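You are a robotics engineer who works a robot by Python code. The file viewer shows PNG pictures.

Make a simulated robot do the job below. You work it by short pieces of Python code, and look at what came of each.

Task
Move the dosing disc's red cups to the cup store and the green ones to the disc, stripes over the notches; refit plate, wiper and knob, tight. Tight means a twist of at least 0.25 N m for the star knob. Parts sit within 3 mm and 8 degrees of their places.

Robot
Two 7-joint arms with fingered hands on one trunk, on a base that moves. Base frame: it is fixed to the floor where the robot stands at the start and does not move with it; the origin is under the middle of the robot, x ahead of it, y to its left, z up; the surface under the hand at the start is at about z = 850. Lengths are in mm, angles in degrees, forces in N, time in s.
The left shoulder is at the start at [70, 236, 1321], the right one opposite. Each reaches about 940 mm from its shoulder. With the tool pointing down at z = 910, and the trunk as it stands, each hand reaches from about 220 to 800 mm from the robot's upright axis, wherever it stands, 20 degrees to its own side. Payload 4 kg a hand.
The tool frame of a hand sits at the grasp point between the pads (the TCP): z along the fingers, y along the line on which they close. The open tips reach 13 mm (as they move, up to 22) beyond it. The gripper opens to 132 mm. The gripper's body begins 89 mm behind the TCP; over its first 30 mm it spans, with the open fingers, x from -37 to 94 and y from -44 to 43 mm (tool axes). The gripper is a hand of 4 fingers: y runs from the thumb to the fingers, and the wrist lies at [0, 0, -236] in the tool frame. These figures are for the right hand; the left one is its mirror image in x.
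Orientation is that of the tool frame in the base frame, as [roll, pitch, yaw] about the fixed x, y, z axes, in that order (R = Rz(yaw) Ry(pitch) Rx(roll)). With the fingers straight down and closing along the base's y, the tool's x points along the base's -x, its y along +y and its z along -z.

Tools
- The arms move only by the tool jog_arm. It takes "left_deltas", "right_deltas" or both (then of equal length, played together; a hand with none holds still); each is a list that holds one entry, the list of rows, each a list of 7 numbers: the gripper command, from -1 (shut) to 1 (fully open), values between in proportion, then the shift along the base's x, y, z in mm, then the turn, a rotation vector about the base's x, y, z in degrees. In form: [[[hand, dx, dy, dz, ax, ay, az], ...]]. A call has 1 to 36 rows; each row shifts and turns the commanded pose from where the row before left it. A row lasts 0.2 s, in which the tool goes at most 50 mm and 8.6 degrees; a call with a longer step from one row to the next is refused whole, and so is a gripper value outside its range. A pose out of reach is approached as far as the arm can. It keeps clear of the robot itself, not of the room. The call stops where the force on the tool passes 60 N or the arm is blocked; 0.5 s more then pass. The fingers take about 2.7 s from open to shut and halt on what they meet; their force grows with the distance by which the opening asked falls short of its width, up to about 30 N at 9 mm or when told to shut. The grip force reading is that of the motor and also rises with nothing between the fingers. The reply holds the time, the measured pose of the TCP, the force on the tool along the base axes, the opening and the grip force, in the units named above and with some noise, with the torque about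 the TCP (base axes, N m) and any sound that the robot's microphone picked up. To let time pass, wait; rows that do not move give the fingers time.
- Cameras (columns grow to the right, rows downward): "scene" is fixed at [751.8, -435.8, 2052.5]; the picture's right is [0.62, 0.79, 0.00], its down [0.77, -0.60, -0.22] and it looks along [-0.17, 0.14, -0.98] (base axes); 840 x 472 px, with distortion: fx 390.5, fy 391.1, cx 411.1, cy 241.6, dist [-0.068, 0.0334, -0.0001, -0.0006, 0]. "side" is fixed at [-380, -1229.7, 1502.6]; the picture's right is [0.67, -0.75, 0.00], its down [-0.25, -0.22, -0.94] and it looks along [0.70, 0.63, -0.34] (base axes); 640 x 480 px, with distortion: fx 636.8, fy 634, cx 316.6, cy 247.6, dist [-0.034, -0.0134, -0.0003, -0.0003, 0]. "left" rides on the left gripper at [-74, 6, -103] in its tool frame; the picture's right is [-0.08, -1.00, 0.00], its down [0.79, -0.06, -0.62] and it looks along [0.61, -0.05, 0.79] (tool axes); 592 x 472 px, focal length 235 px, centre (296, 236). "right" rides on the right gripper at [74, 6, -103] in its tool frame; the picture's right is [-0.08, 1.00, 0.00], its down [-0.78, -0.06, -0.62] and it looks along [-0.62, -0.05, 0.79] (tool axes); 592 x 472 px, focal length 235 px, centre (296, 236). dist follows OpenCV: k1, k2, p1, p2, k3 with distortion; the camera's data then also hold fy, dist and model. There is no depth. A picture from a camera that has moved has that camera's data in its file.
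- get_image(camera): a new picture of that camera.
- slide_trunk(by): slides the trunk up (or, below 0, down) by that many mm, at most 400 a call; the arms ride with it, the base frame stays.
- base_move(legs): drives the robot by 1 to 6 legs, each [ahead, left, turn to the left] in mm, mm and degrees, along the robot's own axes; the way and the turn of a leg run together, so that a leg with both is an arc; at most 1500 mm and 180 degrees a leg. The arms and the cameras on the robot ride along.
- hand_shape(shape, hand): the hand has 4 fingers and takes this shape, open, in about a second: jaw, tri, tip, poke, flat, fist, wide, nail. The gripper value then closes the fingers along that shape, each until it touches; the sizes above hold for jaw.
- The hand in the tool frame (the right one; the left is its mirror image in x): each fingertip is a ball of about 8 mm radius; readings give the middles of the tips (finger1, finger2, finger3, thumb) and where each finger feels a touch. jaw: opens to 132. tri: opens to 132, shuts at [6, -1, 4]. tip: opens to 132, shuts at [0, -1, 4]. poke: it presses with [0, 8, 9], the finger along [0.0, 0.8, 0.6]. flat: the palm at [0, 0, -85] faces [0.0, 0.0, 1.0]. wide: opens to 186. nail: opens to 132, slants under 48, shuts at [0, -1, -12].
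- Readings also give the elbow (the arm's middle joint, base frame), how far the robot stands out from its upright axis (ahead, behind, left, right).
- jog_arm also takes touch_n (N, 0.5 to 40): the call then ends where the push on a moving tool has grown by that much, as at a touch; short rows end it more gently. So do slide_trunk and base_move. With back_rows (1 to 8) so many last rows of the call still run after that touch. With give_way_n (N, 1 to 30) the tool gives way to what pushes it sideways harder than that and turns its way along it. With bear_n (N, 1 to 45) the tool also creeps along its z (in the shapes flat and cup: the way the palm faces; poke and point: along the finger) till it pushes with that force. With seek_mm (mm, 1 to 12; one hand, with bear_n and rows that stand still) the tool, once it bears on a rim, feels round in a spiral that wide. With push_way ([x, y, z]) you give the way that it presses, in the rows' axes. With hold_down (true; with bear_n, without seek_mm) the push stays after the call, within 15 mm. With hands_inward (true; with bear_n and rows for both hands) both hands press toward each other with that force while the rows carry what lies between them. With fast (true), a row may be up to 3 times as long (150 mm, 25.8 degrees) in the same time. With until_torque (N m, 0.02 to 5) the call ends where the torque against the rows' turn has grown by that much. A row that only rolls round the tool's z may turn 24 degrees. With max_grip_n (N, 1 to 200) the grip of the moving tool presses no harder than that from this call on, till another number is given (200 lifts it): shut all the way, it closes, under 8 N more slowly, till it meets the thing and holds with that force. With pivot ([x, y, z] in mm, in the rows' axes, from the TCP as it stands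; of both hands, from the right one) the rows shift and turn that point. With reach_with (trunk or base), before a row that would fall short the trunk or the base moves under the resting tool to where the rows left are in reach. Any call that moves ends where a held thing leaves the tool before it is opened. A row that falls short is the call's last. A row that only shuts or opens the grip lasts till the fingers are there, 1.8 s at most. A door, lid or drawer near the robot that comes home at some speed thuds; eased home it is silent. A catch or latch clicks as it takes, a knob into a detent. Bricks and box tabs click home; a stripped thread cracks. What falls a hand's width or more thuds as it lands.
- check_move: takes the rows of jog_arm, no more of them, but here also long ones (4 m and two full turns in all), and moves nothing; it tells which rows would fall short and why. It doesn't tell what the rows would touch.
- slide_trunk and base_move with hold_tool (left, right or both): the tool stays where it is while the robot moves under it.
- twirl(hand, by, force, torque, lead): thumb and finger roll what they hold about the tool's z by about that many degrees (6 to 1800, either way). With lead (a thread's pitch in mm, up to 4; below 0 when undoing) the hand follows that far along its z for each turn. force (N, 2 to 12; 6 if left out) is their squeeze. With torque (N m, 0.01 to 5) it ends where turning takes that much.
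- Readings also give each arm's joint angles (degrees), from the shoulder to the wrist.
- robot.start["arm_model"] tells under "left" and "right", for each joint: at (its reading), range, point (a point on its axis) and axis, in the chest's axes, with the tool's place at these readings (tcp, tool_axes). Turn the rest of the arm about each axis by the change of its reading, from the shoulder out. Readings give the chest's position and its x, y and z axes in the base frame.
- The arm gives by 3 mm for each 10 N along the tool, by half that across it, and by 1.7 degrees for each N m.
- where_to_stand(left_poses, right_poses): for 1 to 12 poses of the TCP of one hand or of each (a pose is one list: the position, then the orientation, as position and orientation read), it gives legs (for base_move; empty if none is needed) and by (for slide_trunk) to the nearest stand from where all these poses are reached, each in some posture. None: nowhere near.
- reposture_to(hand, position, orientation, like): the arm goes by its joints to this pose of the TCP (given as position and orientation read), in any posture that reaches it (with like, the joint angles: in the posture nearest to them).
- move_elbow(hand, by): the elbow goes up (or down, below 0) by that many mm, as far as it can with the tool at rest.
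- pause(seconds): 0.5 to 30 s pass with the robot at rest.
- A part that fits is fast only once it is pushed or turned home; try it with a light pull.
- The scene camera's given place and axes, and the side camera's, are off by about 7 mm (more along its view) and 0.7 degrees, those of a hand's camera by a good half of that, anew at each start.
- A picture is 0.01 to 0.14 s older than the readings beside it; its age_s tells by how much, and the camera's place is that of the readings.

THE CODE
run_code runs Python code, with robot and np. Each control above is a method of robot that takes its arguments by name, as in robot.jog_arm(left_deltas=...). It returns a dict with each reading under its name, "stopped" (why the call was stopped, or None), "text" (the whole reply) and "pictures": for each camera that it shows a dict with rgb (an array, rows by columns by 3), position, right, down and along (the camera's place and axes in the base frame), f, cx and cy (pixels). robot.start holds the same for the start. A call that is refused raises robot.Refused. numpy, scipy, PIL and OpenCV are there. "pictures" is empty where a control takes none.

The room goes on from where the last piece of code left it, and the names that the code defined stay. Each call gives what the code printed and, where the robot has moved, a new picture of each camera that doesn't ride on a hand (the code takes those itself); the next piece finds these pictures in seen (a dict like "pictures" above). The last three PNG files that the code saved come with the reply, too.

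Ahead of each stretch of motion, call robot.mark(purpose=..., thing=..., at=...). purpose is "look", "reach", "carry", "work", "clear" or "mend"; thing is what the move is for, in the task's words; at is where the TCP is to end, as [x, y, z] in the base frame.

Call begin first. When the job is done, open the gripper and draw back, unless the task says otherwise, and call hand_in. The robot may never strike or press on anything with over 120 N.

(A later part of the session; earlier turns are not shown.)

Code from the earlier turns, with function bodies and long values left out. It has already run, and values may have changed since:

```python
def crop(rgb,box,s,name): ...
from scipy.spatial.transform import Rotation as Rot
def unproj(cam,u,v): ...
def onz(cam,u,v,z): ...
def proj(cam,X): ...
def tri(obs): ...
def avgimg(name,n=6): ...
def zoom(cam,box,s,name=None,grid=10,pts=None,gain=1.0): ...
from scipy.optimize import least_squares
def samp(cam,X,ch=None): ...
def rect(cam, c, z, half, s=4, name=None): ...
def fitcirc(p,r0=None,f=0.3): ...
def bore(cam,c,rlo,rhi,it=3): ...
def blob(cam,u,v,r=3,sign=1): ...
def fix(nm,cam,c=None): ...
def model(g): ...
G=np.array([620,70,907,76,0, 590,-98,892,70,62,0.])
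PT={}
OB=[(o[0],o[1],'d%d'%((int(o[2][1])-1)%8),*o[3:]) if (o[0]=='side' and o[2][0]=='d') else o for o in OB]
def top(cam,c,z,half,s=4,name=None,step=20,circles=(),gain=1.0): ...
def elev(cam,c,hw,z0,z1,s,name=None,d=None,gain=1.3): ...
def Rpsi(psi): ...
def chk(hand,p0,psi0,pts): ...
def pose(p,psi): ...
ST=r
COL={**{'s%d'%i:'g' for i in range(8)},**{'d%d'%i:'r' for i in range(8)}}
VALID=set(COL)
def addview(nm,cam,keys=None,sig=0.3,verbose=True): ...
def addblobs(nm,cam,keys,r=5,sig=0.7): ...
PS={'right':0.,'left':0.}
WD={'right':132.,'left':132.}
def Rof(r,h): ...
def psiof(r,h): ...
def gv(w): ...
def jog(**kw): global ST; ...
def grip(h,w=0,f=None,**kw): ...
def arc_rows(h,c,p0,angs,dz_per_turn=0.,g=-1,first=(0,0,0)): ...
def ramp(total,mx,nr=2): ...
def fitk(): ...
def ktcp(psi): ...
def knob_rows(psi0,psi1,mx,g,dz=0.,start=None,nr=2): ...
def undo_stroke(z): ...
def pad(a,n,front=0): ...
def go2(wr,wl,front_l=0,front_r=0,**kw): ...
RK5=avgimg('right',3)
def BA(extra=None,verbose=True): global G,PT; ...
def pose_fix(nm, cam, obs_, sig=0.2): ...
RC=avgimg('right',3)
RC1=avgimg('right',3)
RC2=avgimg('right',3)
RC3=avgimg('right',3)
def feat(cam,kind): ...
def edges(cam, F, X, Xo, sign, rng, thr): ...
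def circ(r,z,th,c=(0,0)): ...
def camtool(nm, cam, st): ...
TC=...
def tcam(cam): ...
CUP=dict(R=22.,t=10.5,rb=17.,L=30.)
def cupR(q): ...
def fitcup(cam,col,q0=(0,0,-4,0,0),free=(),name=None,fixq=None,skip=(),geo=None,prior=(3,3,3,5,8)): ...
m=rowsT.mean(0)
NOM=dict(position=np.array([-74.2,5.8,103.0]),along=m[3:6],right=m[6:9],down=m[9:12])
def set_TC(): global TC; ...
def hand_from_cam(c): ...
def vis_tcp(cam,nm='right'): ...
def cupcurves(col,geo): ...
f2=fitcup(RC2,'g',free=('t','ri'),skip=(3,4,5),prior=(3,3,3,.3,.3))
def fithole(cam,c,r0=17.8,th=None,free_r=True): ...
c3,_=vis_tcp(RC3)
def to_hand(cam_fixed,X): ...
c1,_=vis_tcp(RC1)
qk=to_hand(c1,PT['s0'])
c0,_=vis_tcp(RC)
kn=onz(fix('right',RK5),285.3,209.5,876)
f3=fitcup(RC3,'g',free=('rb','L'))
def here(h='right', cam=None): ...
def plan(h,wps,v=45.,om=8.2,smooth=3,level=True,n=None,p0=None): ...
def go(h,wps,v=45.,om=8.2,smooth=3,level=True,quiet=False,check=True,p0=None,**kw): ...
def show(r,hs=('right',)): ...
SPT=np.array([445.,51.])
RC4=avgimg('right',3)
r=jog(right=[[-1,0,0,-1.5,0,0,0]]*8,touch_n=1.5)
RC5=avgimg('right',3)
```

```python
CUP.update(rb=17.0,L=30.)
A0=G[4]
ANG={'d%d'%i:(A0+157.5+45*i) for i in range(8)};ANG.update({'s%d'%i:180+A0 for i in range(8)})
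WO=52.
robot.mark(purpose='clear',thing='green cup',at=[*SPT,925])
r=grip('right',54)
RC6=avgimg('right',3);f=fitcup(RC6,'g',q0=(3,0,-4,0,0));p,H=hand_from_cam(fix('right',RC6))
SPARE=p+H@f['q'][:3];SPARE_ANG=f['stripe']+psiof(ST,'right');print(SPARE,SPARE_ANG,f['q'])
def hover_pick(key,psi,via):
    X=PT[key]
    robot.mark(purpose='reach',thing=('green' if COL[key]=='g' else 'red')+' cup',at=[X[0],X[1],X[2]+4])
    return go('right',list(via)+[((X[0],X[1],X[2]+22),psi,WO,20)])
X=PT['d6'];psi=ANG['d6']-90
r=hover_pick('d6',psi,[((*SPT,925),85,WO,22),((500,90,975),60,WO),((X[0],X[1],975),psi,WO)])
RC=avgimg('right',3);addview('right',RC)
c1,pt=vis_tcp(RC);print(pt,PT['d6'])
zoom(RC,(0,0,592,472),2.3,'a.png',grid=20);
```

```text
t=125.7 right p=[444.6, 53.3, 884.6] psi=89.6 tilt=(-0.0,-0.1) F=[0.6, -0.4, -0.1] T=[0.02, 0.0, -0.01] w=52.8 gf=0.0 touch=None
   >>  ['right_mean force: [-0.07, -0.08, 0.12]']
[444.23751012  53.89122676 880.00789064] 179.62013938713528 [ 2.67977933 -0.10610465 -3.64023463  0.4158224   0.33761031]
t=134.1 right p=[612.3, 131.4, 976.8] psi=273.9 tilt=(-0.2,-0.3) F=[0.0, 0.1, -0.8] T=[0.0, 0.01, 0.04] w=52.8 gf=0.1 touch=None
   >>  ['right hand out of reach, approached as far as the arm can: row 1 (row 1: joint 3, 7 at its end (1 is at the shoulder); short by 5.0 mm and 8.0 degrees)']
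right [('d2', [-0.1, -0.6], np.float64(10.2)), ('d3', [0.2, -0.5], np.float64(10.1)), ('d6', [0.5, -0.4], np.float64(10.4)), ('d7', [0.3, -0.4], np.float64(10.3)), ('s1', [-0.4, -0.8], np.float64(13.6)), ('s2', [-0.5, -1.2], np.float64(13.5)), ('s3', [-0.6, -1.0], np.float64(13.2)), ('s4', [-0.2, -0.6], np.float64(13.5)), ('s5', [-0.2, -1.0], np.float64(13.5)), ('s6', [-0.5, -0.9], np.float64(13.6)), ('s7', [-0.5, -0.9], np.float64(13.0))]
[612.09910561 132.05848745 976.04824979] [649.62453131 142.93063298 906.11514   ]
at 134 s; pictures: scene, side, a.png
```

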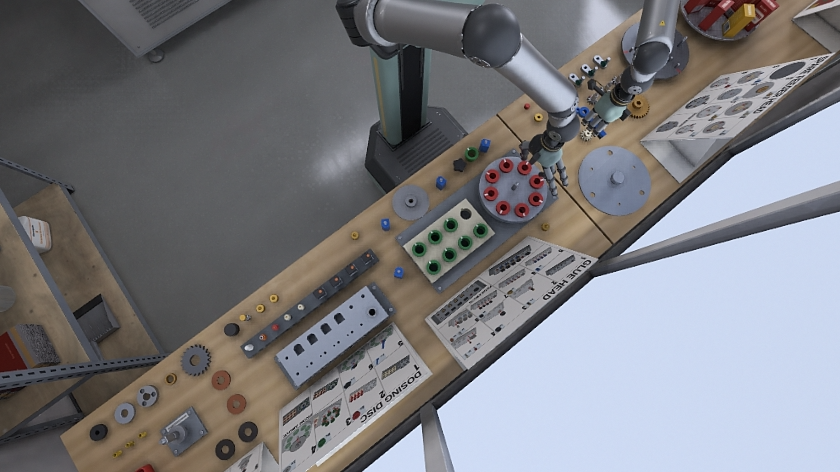

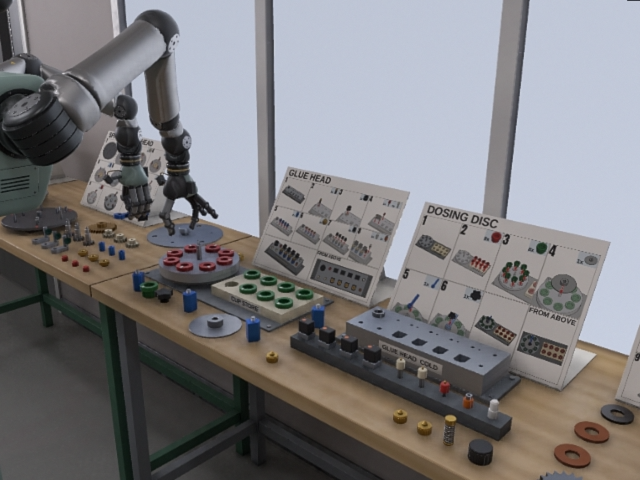

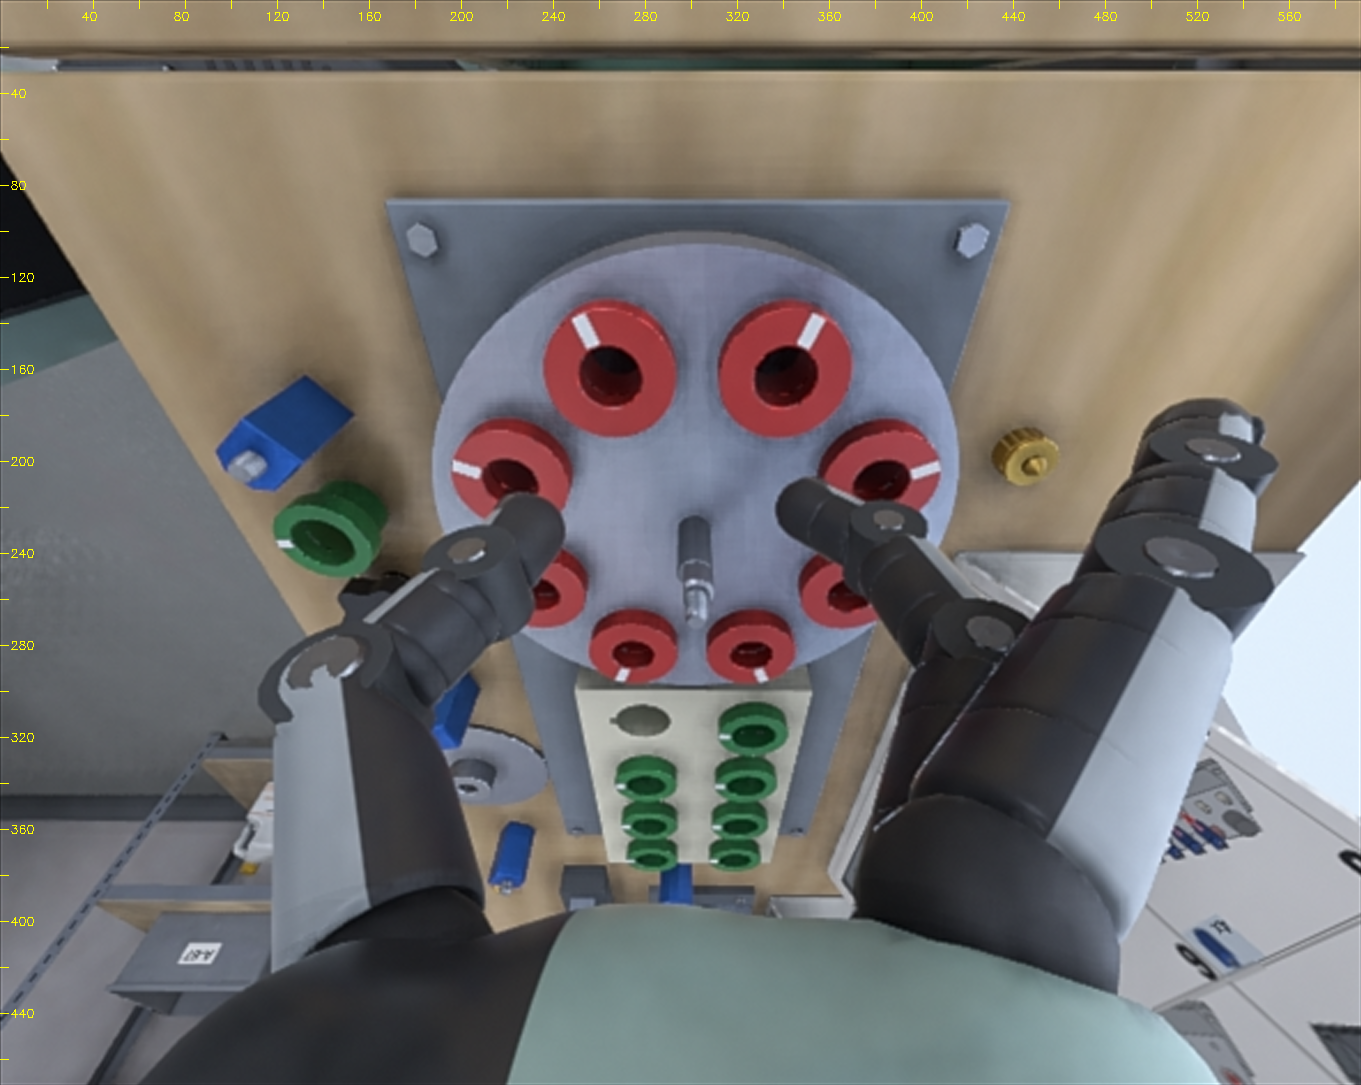

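```python
def psi_for(key,inward):
    p=ANG[key]+(90 if inward else -90)
    return (p+100)%360-100
print({k:(round(psi_for(k,False),1),round(psi_for(k,True),1)) for k in ANG})
def go(h,wps,v=45.,om=8.2,smooth=3,level=True,quiet=False,check=True,p0=None,**kw):
    rows=plan(h,wps,v,om,smooth,level,p0=p0)
    assert len(rows)<=36,len(rows)
    if check and len(rows)>4:
        t=robot.check_move(**{h+'_deltas':[rows.tolist()]})['text']
        if 'every row' not in t: raise RuntimeError(t)
    r=jog(**{h:rows},**kw)
    if not quiet: show(r,(h,))
    return r
X=PT['d6'];psi=psi_for('d6',False);print(psi,PS)
robot.mark(purpose='mend',thing='red cup',at=[X[0],X[1],935])
r=go('right',[((X[0],X[1],976),psi,WO),((X[0],X[1],935),psi,WO,20)],om=22,fast=True)
print(r['right_joint angles'],r['right_elbow'])
RC=avgimg('right',3);addview('right',RC)
c1,pt=vis_tcp(RC);print(pt,PT['d6'])
zoom(RC,(0,0,592,472),2.3,'a.png',grid=20);
```

```text
{'d0': (np.float64(67.1), np.float64(247.1)), 'd1': (np.float64(112.1), np.float64(-67.9)), 'd2': (np.float64(157.1), np.float64(-22.9)), 'd3': (np.float64(202.1), np.float64(22.1)), 'd4': (np.float64(247.1), np.float64(67.1)), 'd5': (np.float64(-67.9), np.float64(112.1)), 'd6': (np.float64(-22.9), np.float64(157.1)), 'd7': (np.float64(22.1), np.float64(202.1)), 's0': (np.float64(89.6), np.float64(-90.4)), 's1': (np.float64(89.6), np.float64(-90.4)), 's2': (np.float64(89.6), np.float64(-90.4)), 's3': (np.float64(89.6), np.float64(-90.4)), 's4': (np.float64(89.6), np.float64(-90.4)), 's5': (np.float64(89.6), np.float64(-90.4)), 's6': (np.float64(89.6), np.float64(-90.4)), 's7': (np.float64(89.6), np.float64(-90.4))}
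-22.93687613100451 {'right': np.float64(273.8989528029806), 'left': np.float64(180.4010471794748)}
t=138.2 right p=[649.3, 146.2, 935.5] psi=-23.0 tilt=(-0.3,0.2) F=[0.0, -0.1, 0.8] T=[-0.02, -0.01, 0.01] w=53.0 gf=0.1 touch=None
[94.5, 2.8, -112.0, 72.0, -70.3, 11.0, 93.2] [495.3, -83.9, 1336.9]
right [('d0', [1.0, 0.4], np.float64(10.4)), ('d1', [1.0, 0.6], np.float64(10.3)), ('d2', [0.9, 0.7], np.float64(10.3)), ('d5', [0.6, 0.5], np.float64(10.2)), ('d6', [0.9, 0.4], np.float64(10.4)), ('d7', [0.9, 0.4], np.float64(10.4)), ('s4', [0.6, 0.8], np.float64(13.7)), ('s5', [0.5, 1.3], np.float64(13.6))]
[649.63999602 143.90463743 934.99668559] [649.62453131 142.93063298 906.11514   ]
at 138 s; pictures: scene, side, a.png
```

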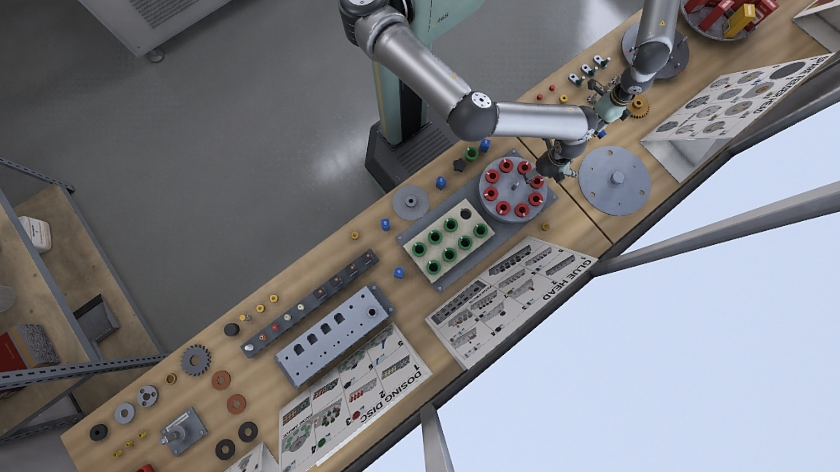

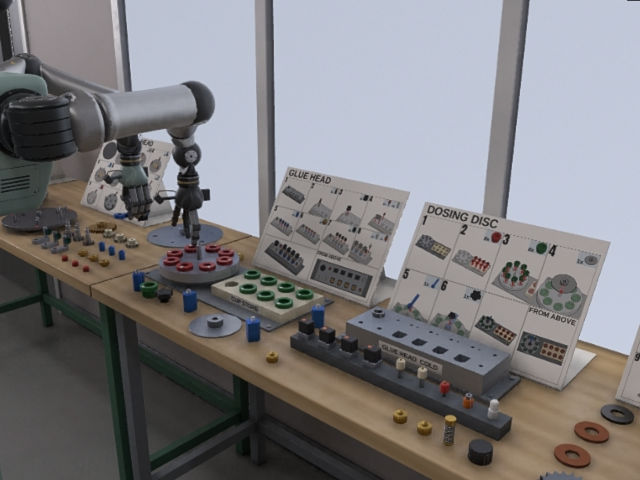

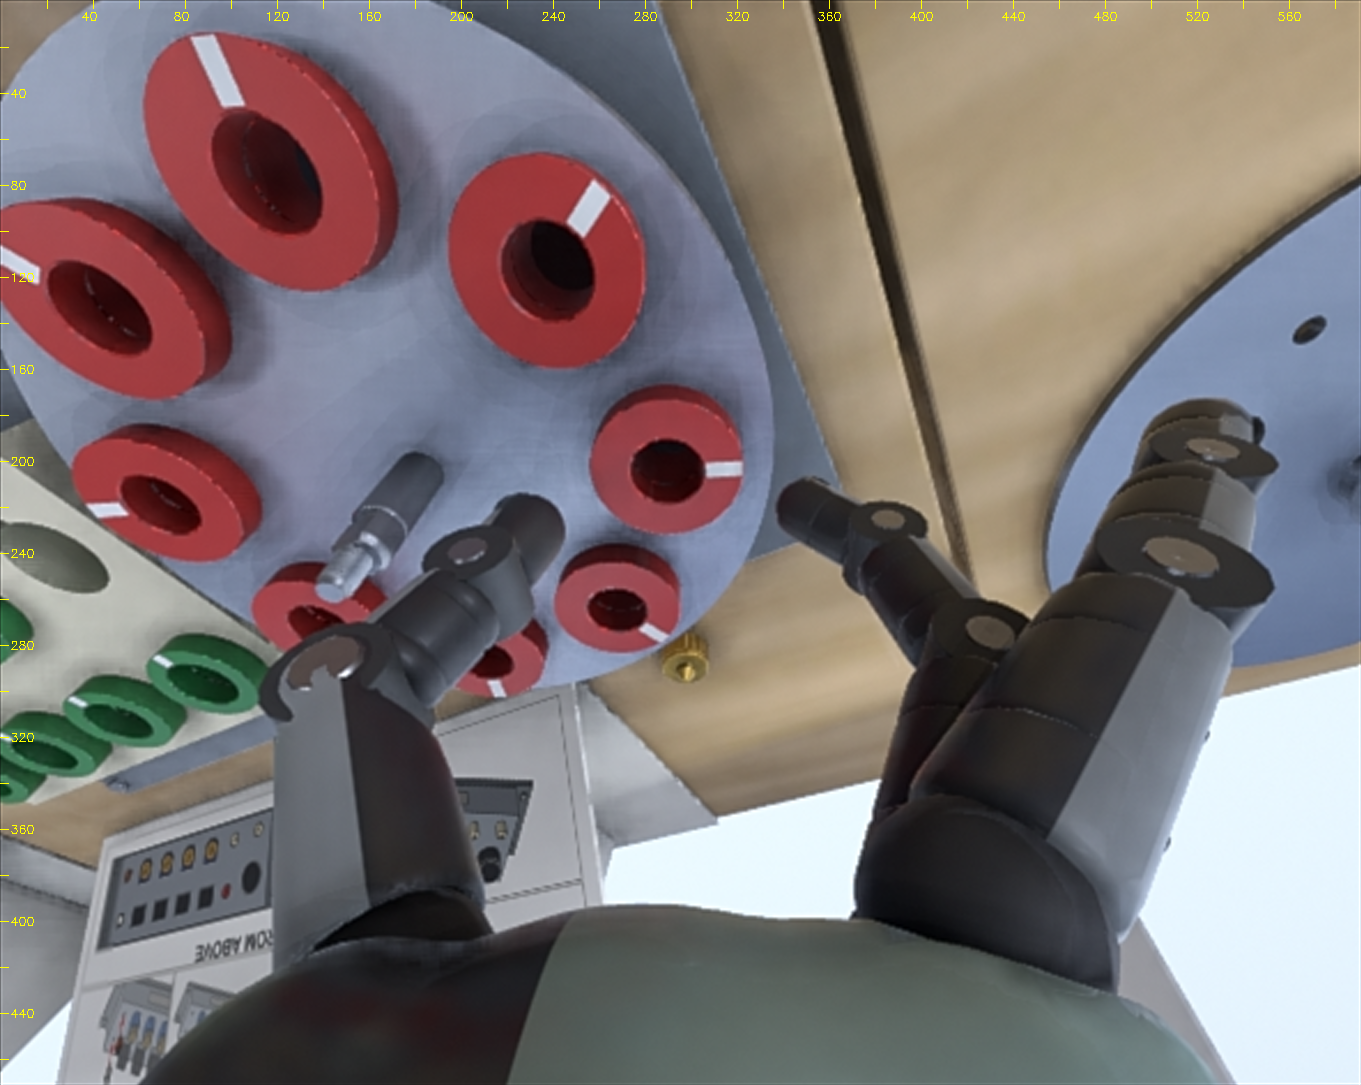

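```python
DRIFT=[]
def look(n=3,verbose=False):
    c=avgimg('right',n);k0=len(OB);addview('right',c,keys=set(VALID),verbose=verbose);c1,pt=vis_tcp(c)
    nobs=len(OB)-k0
    if not KEEP[0]: del OB[k0:]
    return c,c1,pt,nobs
KEEP=[True]
def down_and_grip(key,pt,X=None,f=10):
    X=PT[key] if X is None else X
    d=X[:2]-pt[:2];dz=X[2]+3.6-pt[2]
    n=int(np.ceil(-dz/5.))
    rows=[[gv(WO),*(d/2 if i<2 else (0,0)),(dz+2)/n,0,0,0] for i in range(n)]+[[gv(WO),0,0,-2,0,0,0]]
    r=jog(right=rows,touch_n=3.0);show(r)
    c,c1,p1,nobs=look();e=p1-np.r_[X[:2],X[2]+3.6];DRIFT.append((key,e));print('  at grip: off by',e.round(2),nobs)
    assert e[2]<1.8 and np.linalg.norm(e[:2])<3.2,'not down'
    r=jog(right=[[-1,0,0,0,0,0,0]],max_grip_n=f);show(r);WD['right']=0
    assert 37<r['right_width']<45,'odd width'
    VALID.discard(key)
    return c
def carry(src,dst,psi,zc,p0=None):
    p=here() if p0 is None else p0;X=PT[dst];col=COL[src];ps0=psiof(ST,'right')
    robot.mark(purpose='carry',thing=('green' if col=='g' else 'red')+' cup',at=[X[0],X[1],X[2]+4])
    c=avgimg('right',3);f=fitcup(c,col,q0=(0,0,-4,0,0),skip=(3,4,5),prior=(3,3,1,1,1));print('  in hand',f['q'].round(2),round(f['stripe'],1))
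    off=Rot.from_euler('z',psi,degrees=True).apply([*f['q'][:2],0])[:2];T=X[:2]-off
    a=0.12
    wps=[((p[0],p[1],p[2]+12),ps0,0,8),((p[0],p[1],p[2]+34),ps0,0,16),((*(p[:2]+a*(T-p[:2])),zc),ps0+0.12*(psi-ps0),0,30),
         ((*(T+0.06*(p[:2]-T)),zc),psi-0.05*(psi-ps0),0),((*T,X[2]+55),psi,0,30),((*T,X[2]+30),psi,0,14)]
    r=go('right',wps,p0=p);HOLD.update(col=col,q=f['q'],src=src)
    return r
HOLD={}
c=down_and_grip('d6',pt)
f=fitcup(c,'r',q0=(0,0,-4,0,0),free=('R','t','ri'),skip=(3,4,5),prior=(3,3,.05,.05,.05));print(f)
RD=avgimg('right',3);f=fitcup(RD,'r',q0=(0,0,-4,0,0),skip=(3,4,5),name='a.png');print(f)
```

```text
t=140.0 right p=[649.9, 144.4, 910.0] psi=-22.8 tilt=(-0.2,0.3) F=[-0.1, -1.1, 1.3] T=[-0.06, 0.04, 0.0] w=53.3 gf=0.1 touch=[None, None, None, [-4.0, -41.0, 15.2]]
  at grip: off by [ 0.43 -0.01  0.56] 7
t=141.1 right p=[649.5, 143.7, 910.3] psi=-22.9 tilt=(-0.0,0.2) F=[-0.5, -1.8, 1.3] T=[-0.08, 0.0, 0.0] w=41.8 gf=9.6 touch=[None, [1.3, 22.0, 5.0], None, [0.1, -27.7, 9.5]]
   >>  ['right_mean force: [0.03, -0.73, 1.72]']
{'q': array([-0.41589023, -0.17328572, -4.00007348, -0.00559755, -0.00323691]), 'free': {'R': np.float64(21.94), 't': np.float64(9.99), 'ri': np.float64(10.55)}, 'n': [37, 60, 10], 'err': np.float64(0.22), 'stripe': np.float64(89.16167607755105), 'bottom': array([ -0.41419538,  -0.1762166 , -34.00007329])}
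{'q': array([-1.15131099,  0.85244404, -3.24025821, -0.87922928, -0.4506559 ]), 'free': {}, 'n': [37, 57, 11], 'err': np.float64(0.15), 'stripe': np.float64(88.13054297954743), 'bottom': array([ -0.91537833,   0.39209874, -33.23579818])}
at 141 s; pictures: scene, side, a.png
```

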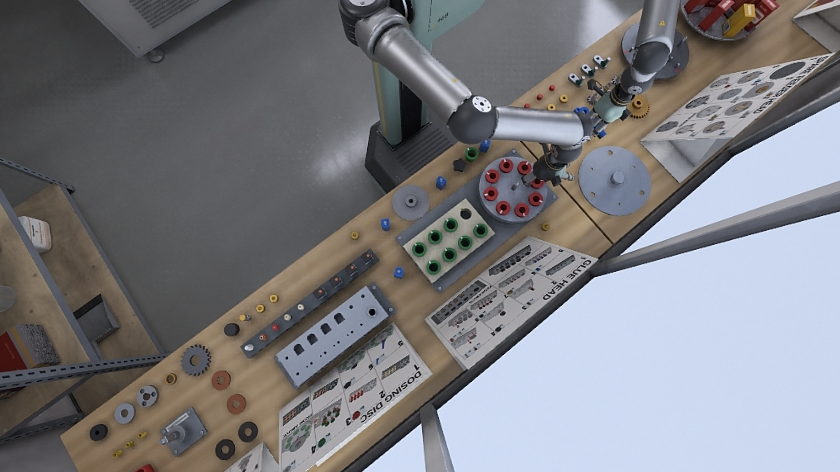

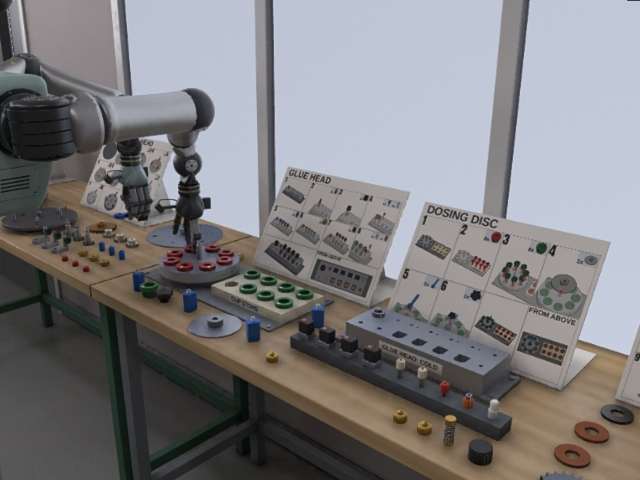

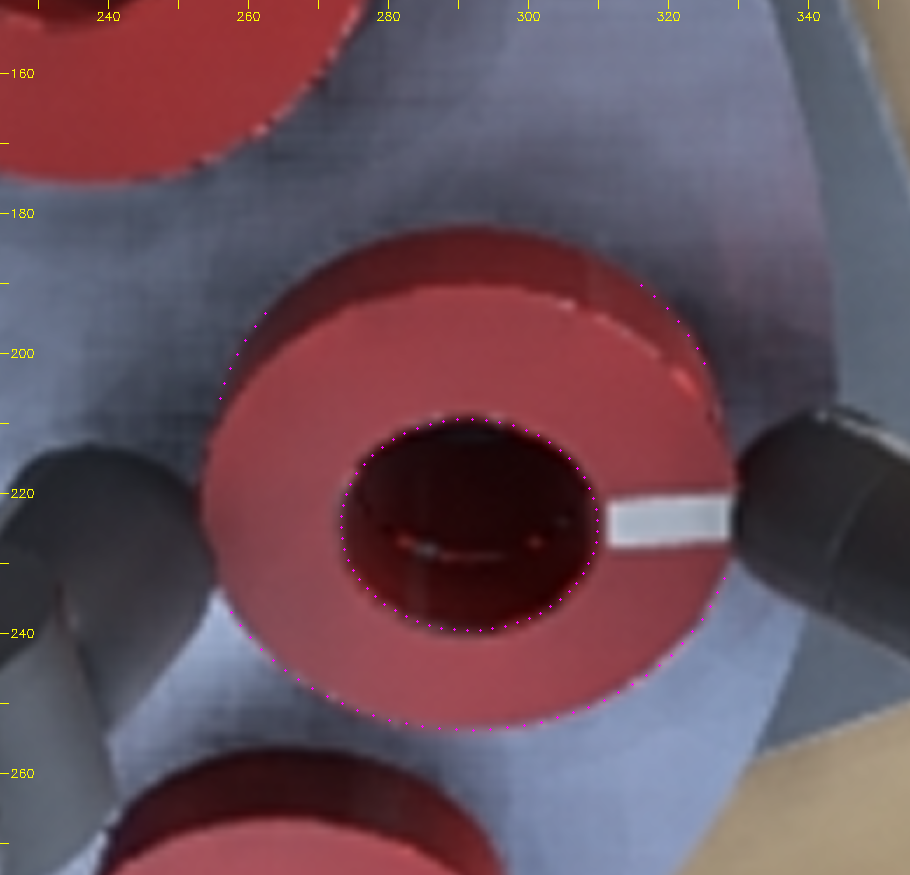

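```python
GEO={'g':dict(R=21.78,t=10.,rb=17.,L=30.,ri=13.96),'r':dict(R=21.95,t=10.,rb=17.,L=30.,ri=10.5)}
def incup(cam,col,q0=(0,0,-4,0,0),seated=False,name=None,**kw):
    return fitcup(cam,col,q0=q0,geo=GEO[col],skip=(3,4,5) if seated else (),name=name,**kw)
robot.mark(purpose='carry',thing='red cup',at=[*PT['s0'][:2],894])
r=jog(right=[[-1,0,0,d,0,0,0] for d in (3,7,10,10,6)]);show(r)
RD2=avgimg('right',3);f=incup(RD2,'r',q0=(-1,0.5,-4,0,0),name='a.png');print(f)
print(incup(RD2,'r',q0=(-1,0.5,-4,0,0),free=('rb',)))
c,c1,pt,nobs=look();print(pt,nobs)
top(c1,PT['d6'],896,30,15,'b.png',step=5,circles=[(*PT['d6'][:2],17.7),(*PT['d6'][:2],0.5)],gain=1.2);
```

```text
t=142.4 right p=[649.9, 142.1, 945.1] psi=-22.9 tilt=(0.0,0.5) F=[0.9, 0.3, -0.7] T=[-0.03, -0.02, 0.01] w=40.4 gf=9.4 touch=[None, [0.8, 22.5, 5.2], None, [0.9, -21.1, 2.4]]
{'q': array([-0.91031948,  0.82916592, -3.8718849 , -1.43300412,  0.17789841]), 'free': {}, 'n': [26, 52, 14, 31], 'err': np.float64(0.15), 'stripe': np.float64(88.64268280720206), 'bottom': array([ -1.00343759,   0.07892493, -33.86235785])}
{'q': array([-0.47165588,  0.74901824, -4.70556034, -1.28629684, -1.32983387]), 'free': {'rb': np.float64(17.67)}, 'n': [26, 52, 14, 31], 'err': np.float64(0.13), 'stripe': np.float64(88.23304816383455), 'bottom': array([  0.22440554,   0.07557136, -34.6899224 ])}
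[649.96310368 142.05998653 944.8771413 ] 8
at 142 s; pictures: scene, side, a.png, b.png
```

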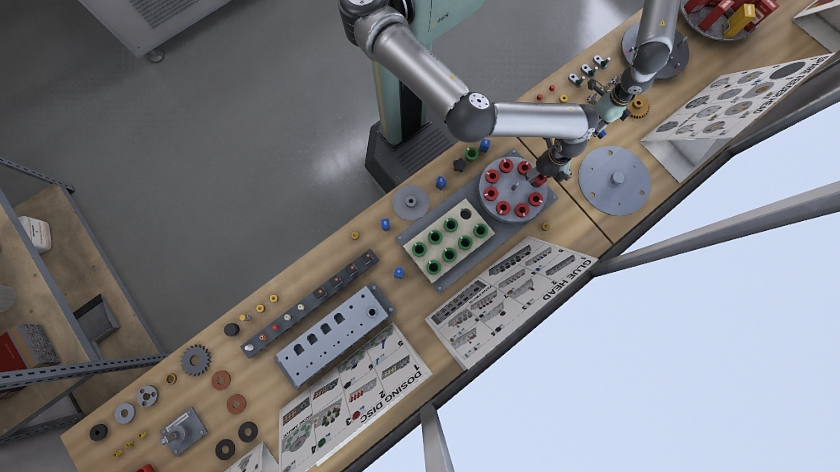

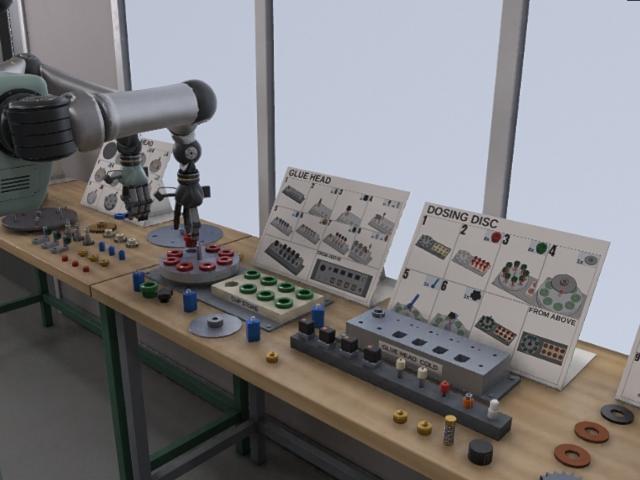

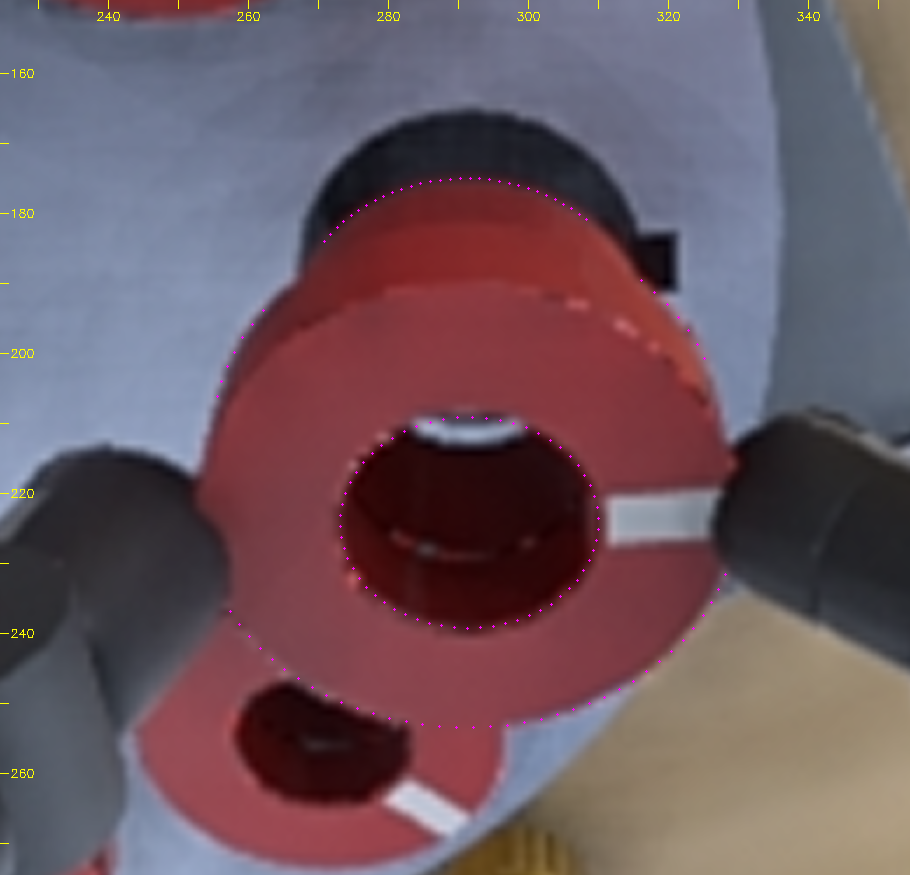

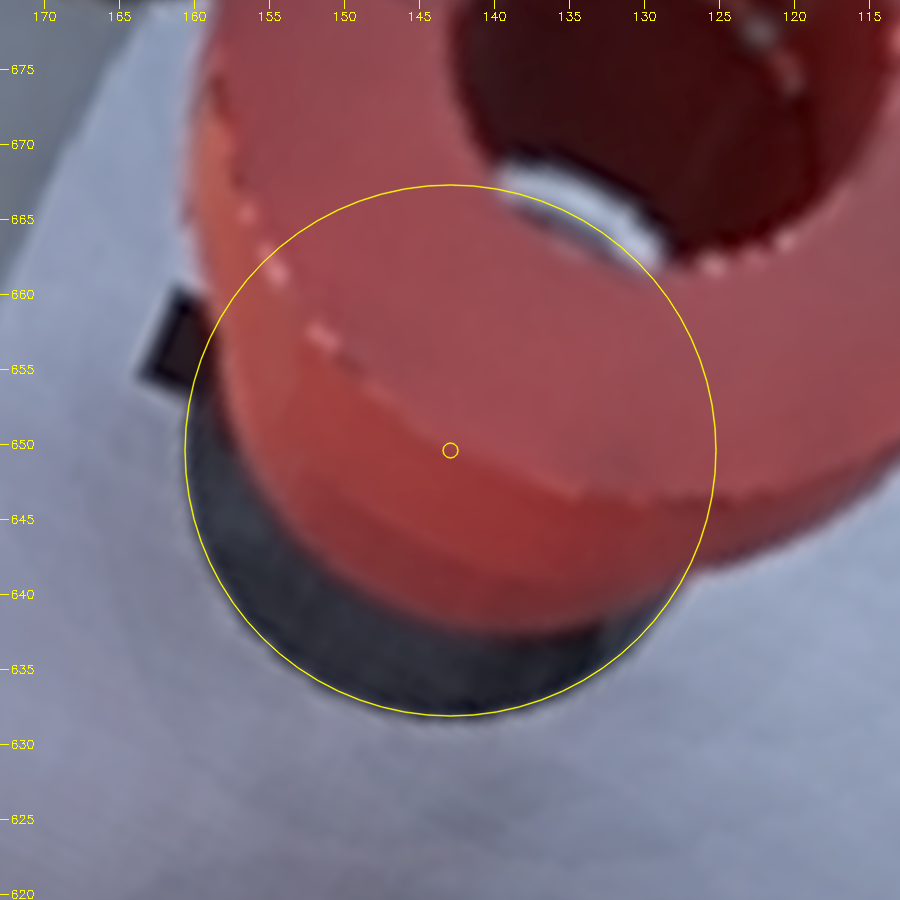

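```python
OCC={k:COL[k] for k in COL};OCC['s0']=None;OCC['d6']=None
EXTRA={'knob':(448.4,-2.3,22,876),'spare':(*SPARE[:2],22,880),'platehub':(443,-200,18,869),'nozzle':(775,85,13,880)}
def clearance(rows,p0,ps0,held,ignore=()):
    obs_=[('spindle',*G[:2],6,938),('stud',*G[:2],4,951),('disc',*G[:2],107,893)]+[(k,*PT[k][:2],22,PT[k][2]) for k in OCC if OCC[k] and k not in ignore]+[(k,*PT[k][:2],17,904) for k in('b1','b2','b3','b4')]+[(k,*v) for k,v in EXTRA.items() if k not in ignore]
    p=np.array(p0,float);ps=ps0;worst=(1e9,)
    for i,row in enumerate(rows):
        for sub in range(4):
            p=p+row[1:4]/4;ps+=row[6]/4;w=40 if held else (row[0]+1)*66
            S=[(0,w/2+9,-5,8),(0,w/2+23,8,9),(0,50,42,11),(0,-w/2-10,-3,9.5),(0,-w/2-16,15,10),(0,-53,44,11),(-78,9,105,25)]
            for sx in(-23,23): S+=[(sx,78,-3.5,8),(sx,90,3,8),(sx,103,12,8),(sx,68,18,9),(sx,85,28,9),(sx,60,32,10),(sx,52,45,11)]
            S=np.array(S,float);Q=Rot.from_euler('z',ps,degrees=True).apply(S[:,:3])+p
            for nm,x,y,r_,zt in obs_:
                dr=np.maximum(np.hypot(Q[:,0]-x,Q[:,1]-y)-r_,0);dz=np.maximum(Q[:,2]-zt,0);d=np.hypot(dr,dz)-S[:,3];j=d.argmin()
                if d[j]<worst[0]: worst=(round(d[j],1),nm,i,'hand',j)
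                if held and nm!='disc':
                    for rr,zb in((22,-14),(17,-34)):
                        d=np.hypot(max(np.hypot(p[0]-x,p[1]-y)-r_-rr,0),max(p[2]+zb-zt,0))
                        if d<worst[0]: worst=(round(d,1),nm,i,'cup')
            d=np.where(Q[:,1]<22+S[:,3],(763+(Q[:,2]-854)*0.58-Q[:,0])*0.865-S[:,3],1e9);j=d.argmin()
            if d[j]<worst[0]: worst=(round(d[j],1),'card',i,j)
    return worst
def gosafe(wps,held,ignore=(),minc=2.5,p0=None,**kw):
    p0=here() if p0 is None else p0
    pk={k:kw[k] for k in('om',) if k in kw}
    rows=plan('right',wps,p0=p0,**pk);w=clearance(rows,p0,psiof(ST,'right'),held,ignore);print('  rows',len(rows),'clearance',w)
    assert w[0]>=minc,w
    return go('right',wps,p0=p0,**kw)
def carry(src,dst,psi,zc,lifted=False):
    p=here();X=PT[dst];col=HOLD['col'];ps0=psiof(ST,'right')
    robot.mark(purpose='carry',thing=('green' if col=='g' else 'red')+' cup',at=[X[0],X[1],X[2]+4])
    c=avgimg('right',3);f=incup(c,col,seated=not lifted,prior=(3,3,1,1,1));print('  in hand',f['q'].round(2),round(f['stripe'],1))
    HOLD['q']=f['q']
    want=(ANG[dst]-f['stripe']-psi+180)%360-180;assert abs(want)<8,want
    psi+=want
    off=Rot.from_euler('z',psi,degrees=True).apply([*f['q'][:2],0])[:2];T=X[:2]-off
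    wps=[] if lifted else [((p[0],p[1],p[2]+8),ps0,0,8),((p[0],p[1],p[2]+36),ps0,0,16)]
    u=(T-p[:2])/np.linalg.norm(T-p[:2])
    wps+=[((*(p[:2]+8*u),zc-14),ps0,0,28),((*(p[:2]+30*u),zc),ps0+0.12*(psi-ps0),0),
         ((*(T-22*u),zc),psi-0.08*(psi-ps0),0),((*T,zc-18),psi,0,35),((*T,X[2]+48),psi,0,30),((*T,X[2]+30),psi,0,13)]
    if zc-18<X[2]+52: del wps[-2]
    return gosafe(wps,True,ignore=(src,dst),p0=p)
def measure(dst,name='a.png'):
    c,c1,pt,nobs=look(4);col=HOLD['col']
    f=incup(c,col,q0=HOLD['q'],prior=(2,2,0.7,2,2))
    p,H=hand_from_cam(c1);B=p+H@f['bottom'];Tp=p+H@f['q'][:3];zs=PT[dst][2]-10.3
    az=np.degrees(np.arctan2(*(c1['position']-PT[dst])[1::-1]))
    h,n,e=fithole(c1,np.r_[PT[dst][:2],zs],r0=17.85,th=az+np.arange(-55,56,2.),free_r=False)
    # the cup's lower edge alone, at its fitted height
    x=B[:2].copy();th=az+np.arange(-48,49,2.)
    X_,Xo=circ(17.2,B[2],th,x);E=edges(c1,feat(c1,col),X_,Xo,-1,2.5,3)
    s=least_squares(lambda x:((proj(c1,circ(17.2,B[2],th,x)[0])-E[0])*E[1]).sum(1)[E[2]],x,loss='cauchy',f_scale=.3);Bd=s.x
    psi=np.degrees(np.arctan2(H[1,0],H[0,0]));da=(ANG[dst]-(psi+f['stripe'])+180)%360-180
    print(f"  cup in hand {f['q'].round(2)} err {f['err']} n {f['n']}; gap {B[2]-zs:.1f}; model-bottom {(PT[dst][:2]-B[:2]).round(2)} hole-edge {(h[:2]-Bd).round(2)} (hole-model {(h[:2]-PT[dst][:2]).round(2)}, n {n}) model-top {(PT[dst][:2]-Tp[:2]).round(2)} turn {da:.1f} landmarks {nobs}")
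    if name:
        pts=np.r_[proj(c1,circ(17.85,zs,az+np.arange(-70,71,5.),h[:2])[0]),proj(c1,circ(17.2,B[2],th[::2],Bd)[0])]
        zoom(c,(235,150,345,265),8,name,pts=pts,gain=1.2)
    return dict(d=0.5*(PT[dst][:2]-B[:2])+0.5*(h[:2]-Bd),d1=PT[dst][:2]-B[:2],d2=h[:2]-Bd,gap=B[2]-zs,da=da,top=Tp,f=f,pt=pt,cam=c)
HOLD.update(col='r')
KEEP[0]=True
r=carry('d6','s0',89.6,1000,lifted=True)
M=measure('s0')
```

```text
in hand [-0.9   0.83 -3.89 -1.36  0.16] 88.7
  rows 21 clearance (np.float64(15.0), 'stud', 5, 'cup')
t=147.7 right p=[589.8, -91.9, 921.0] psi=90.5 tilt=(0.3,-0.1) F=[0.7, 0.2, -1.0] T=[-0.01, 0.01, -0.02] w=40.2 gf=10.0 touch=[None, [0.9, 21.7, 4.6], None, [1.2, -20.6, 2.9]]
  cup in hand [-1.35  0.76 -3.02 -0.73  0.08] err 0.14 n [37, 57, 13, 31]; gap 9.0; model-bottom [-1.17  0.05] hole-edge [-1.07 -0.28] (hole-model [-0.02 -0.12], n 56) model-top [-0.66 -0.04] turn -0.8 landmarks 6
at 148 s; pictures: scene, side, a.png
```

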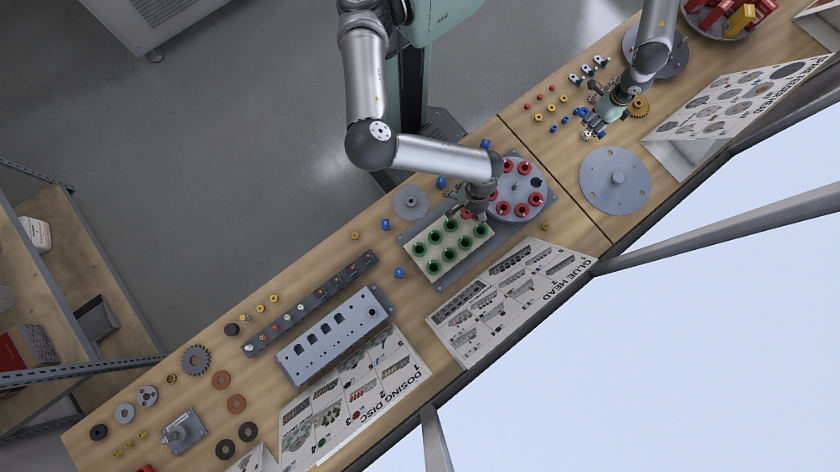

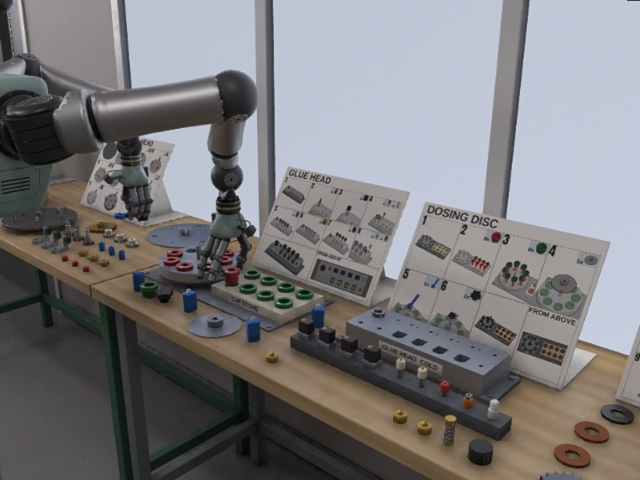

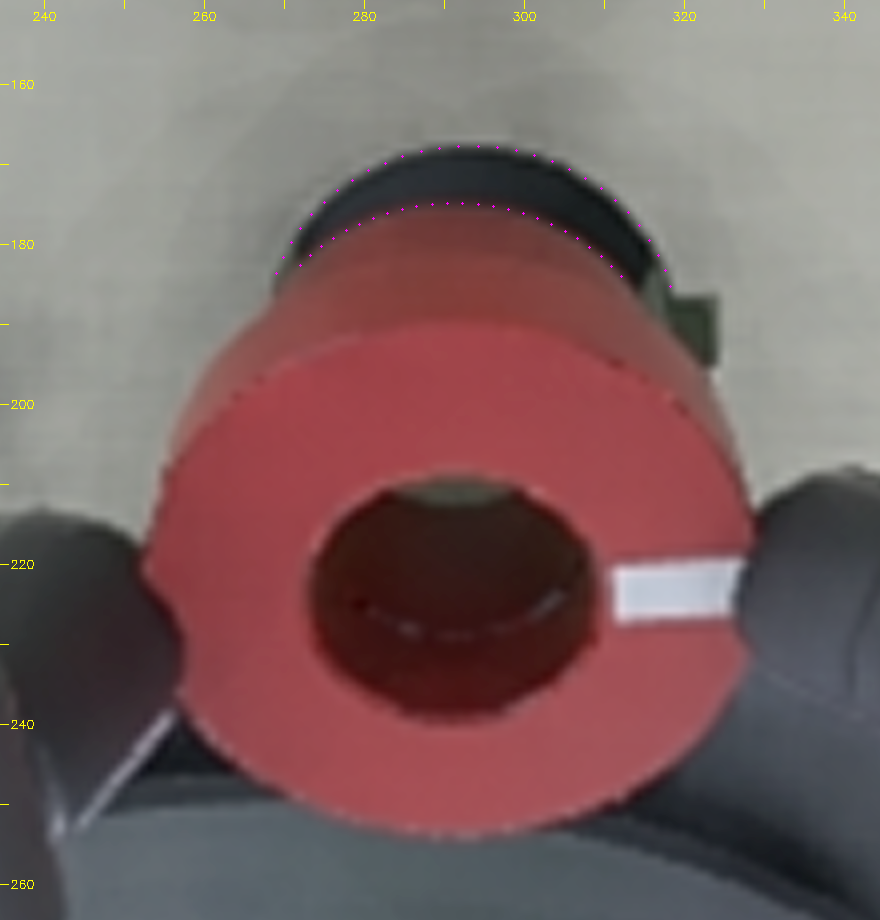

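```python
def lower(M,dst):
    d=M['d'];g=M['gap'];a=max(g-2.5,0.)
    rows=[[-1,d[0],d[1],-a*0.5,0,0,M['da']],[-1,0,0,-a*0.5,0,0,0]]+[[-1,0,0,-1.7,0,0,0]]*3
    rest=g+20.3-a-5.1
    n=int(np.ceil(rest/3.5));rows+=[[-1,0,0,-rest/n,0,0,0]]*n+[[-1,0,0,-0.8,0,0,0]]
    r=jog(right=rows,touch_n=2.5);show(r)
    return state(dst)
def state(dst,name='b.png'):
    c,c1,pt,nobs=look(4);f=incup(c,HOLD['col'],q0=HOLD['q'],seated=True,prior=(2,2,1.5,2,2),name=name)
    p,H=hand_from_cam(c1);Tp=p+H@f['q'][:3];psi=np.degrees(np.arctan2(H[1,0],H[0,0]));da=(ANG[dst]-(psi+f['stripe'])+180)%360-180
    print(f"  cup top - seat {(Tp-PT[dst]).round(2)} turn {da:.1f} in hand {f['q'].round(2)} tcp {pt.round(1)}")
    return dict(e=Tp-PT[dst],da=da,pt=pt,f=f)
S_=lower(M,'s0')
```

```text
t=150.6 right p=[587.8, -91.1, 894.9] psi=90.2 tilt=(0.2,-0.1) F=[-0.7, 0.3, 0.2] T=[-0.01, 0.05, -0.01] w=40.3 gf=5.6 touch=[None, [0.5, 23.3, 5.2], None, [1.6, -21.1, 3.6]]
   >> stopped in row 12 (right hand): the force on the tool changed by as much as was asked; the commanded pose now  []
  cup top - seat [-0.2   0.59 -0.61] turn 0.4 in hand [-0.48  0.55 -4.8  -0.36 -0.39] tcp [589.1 -92.7 894.2]
at 151 s; pictures: scene, side, b.png
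```

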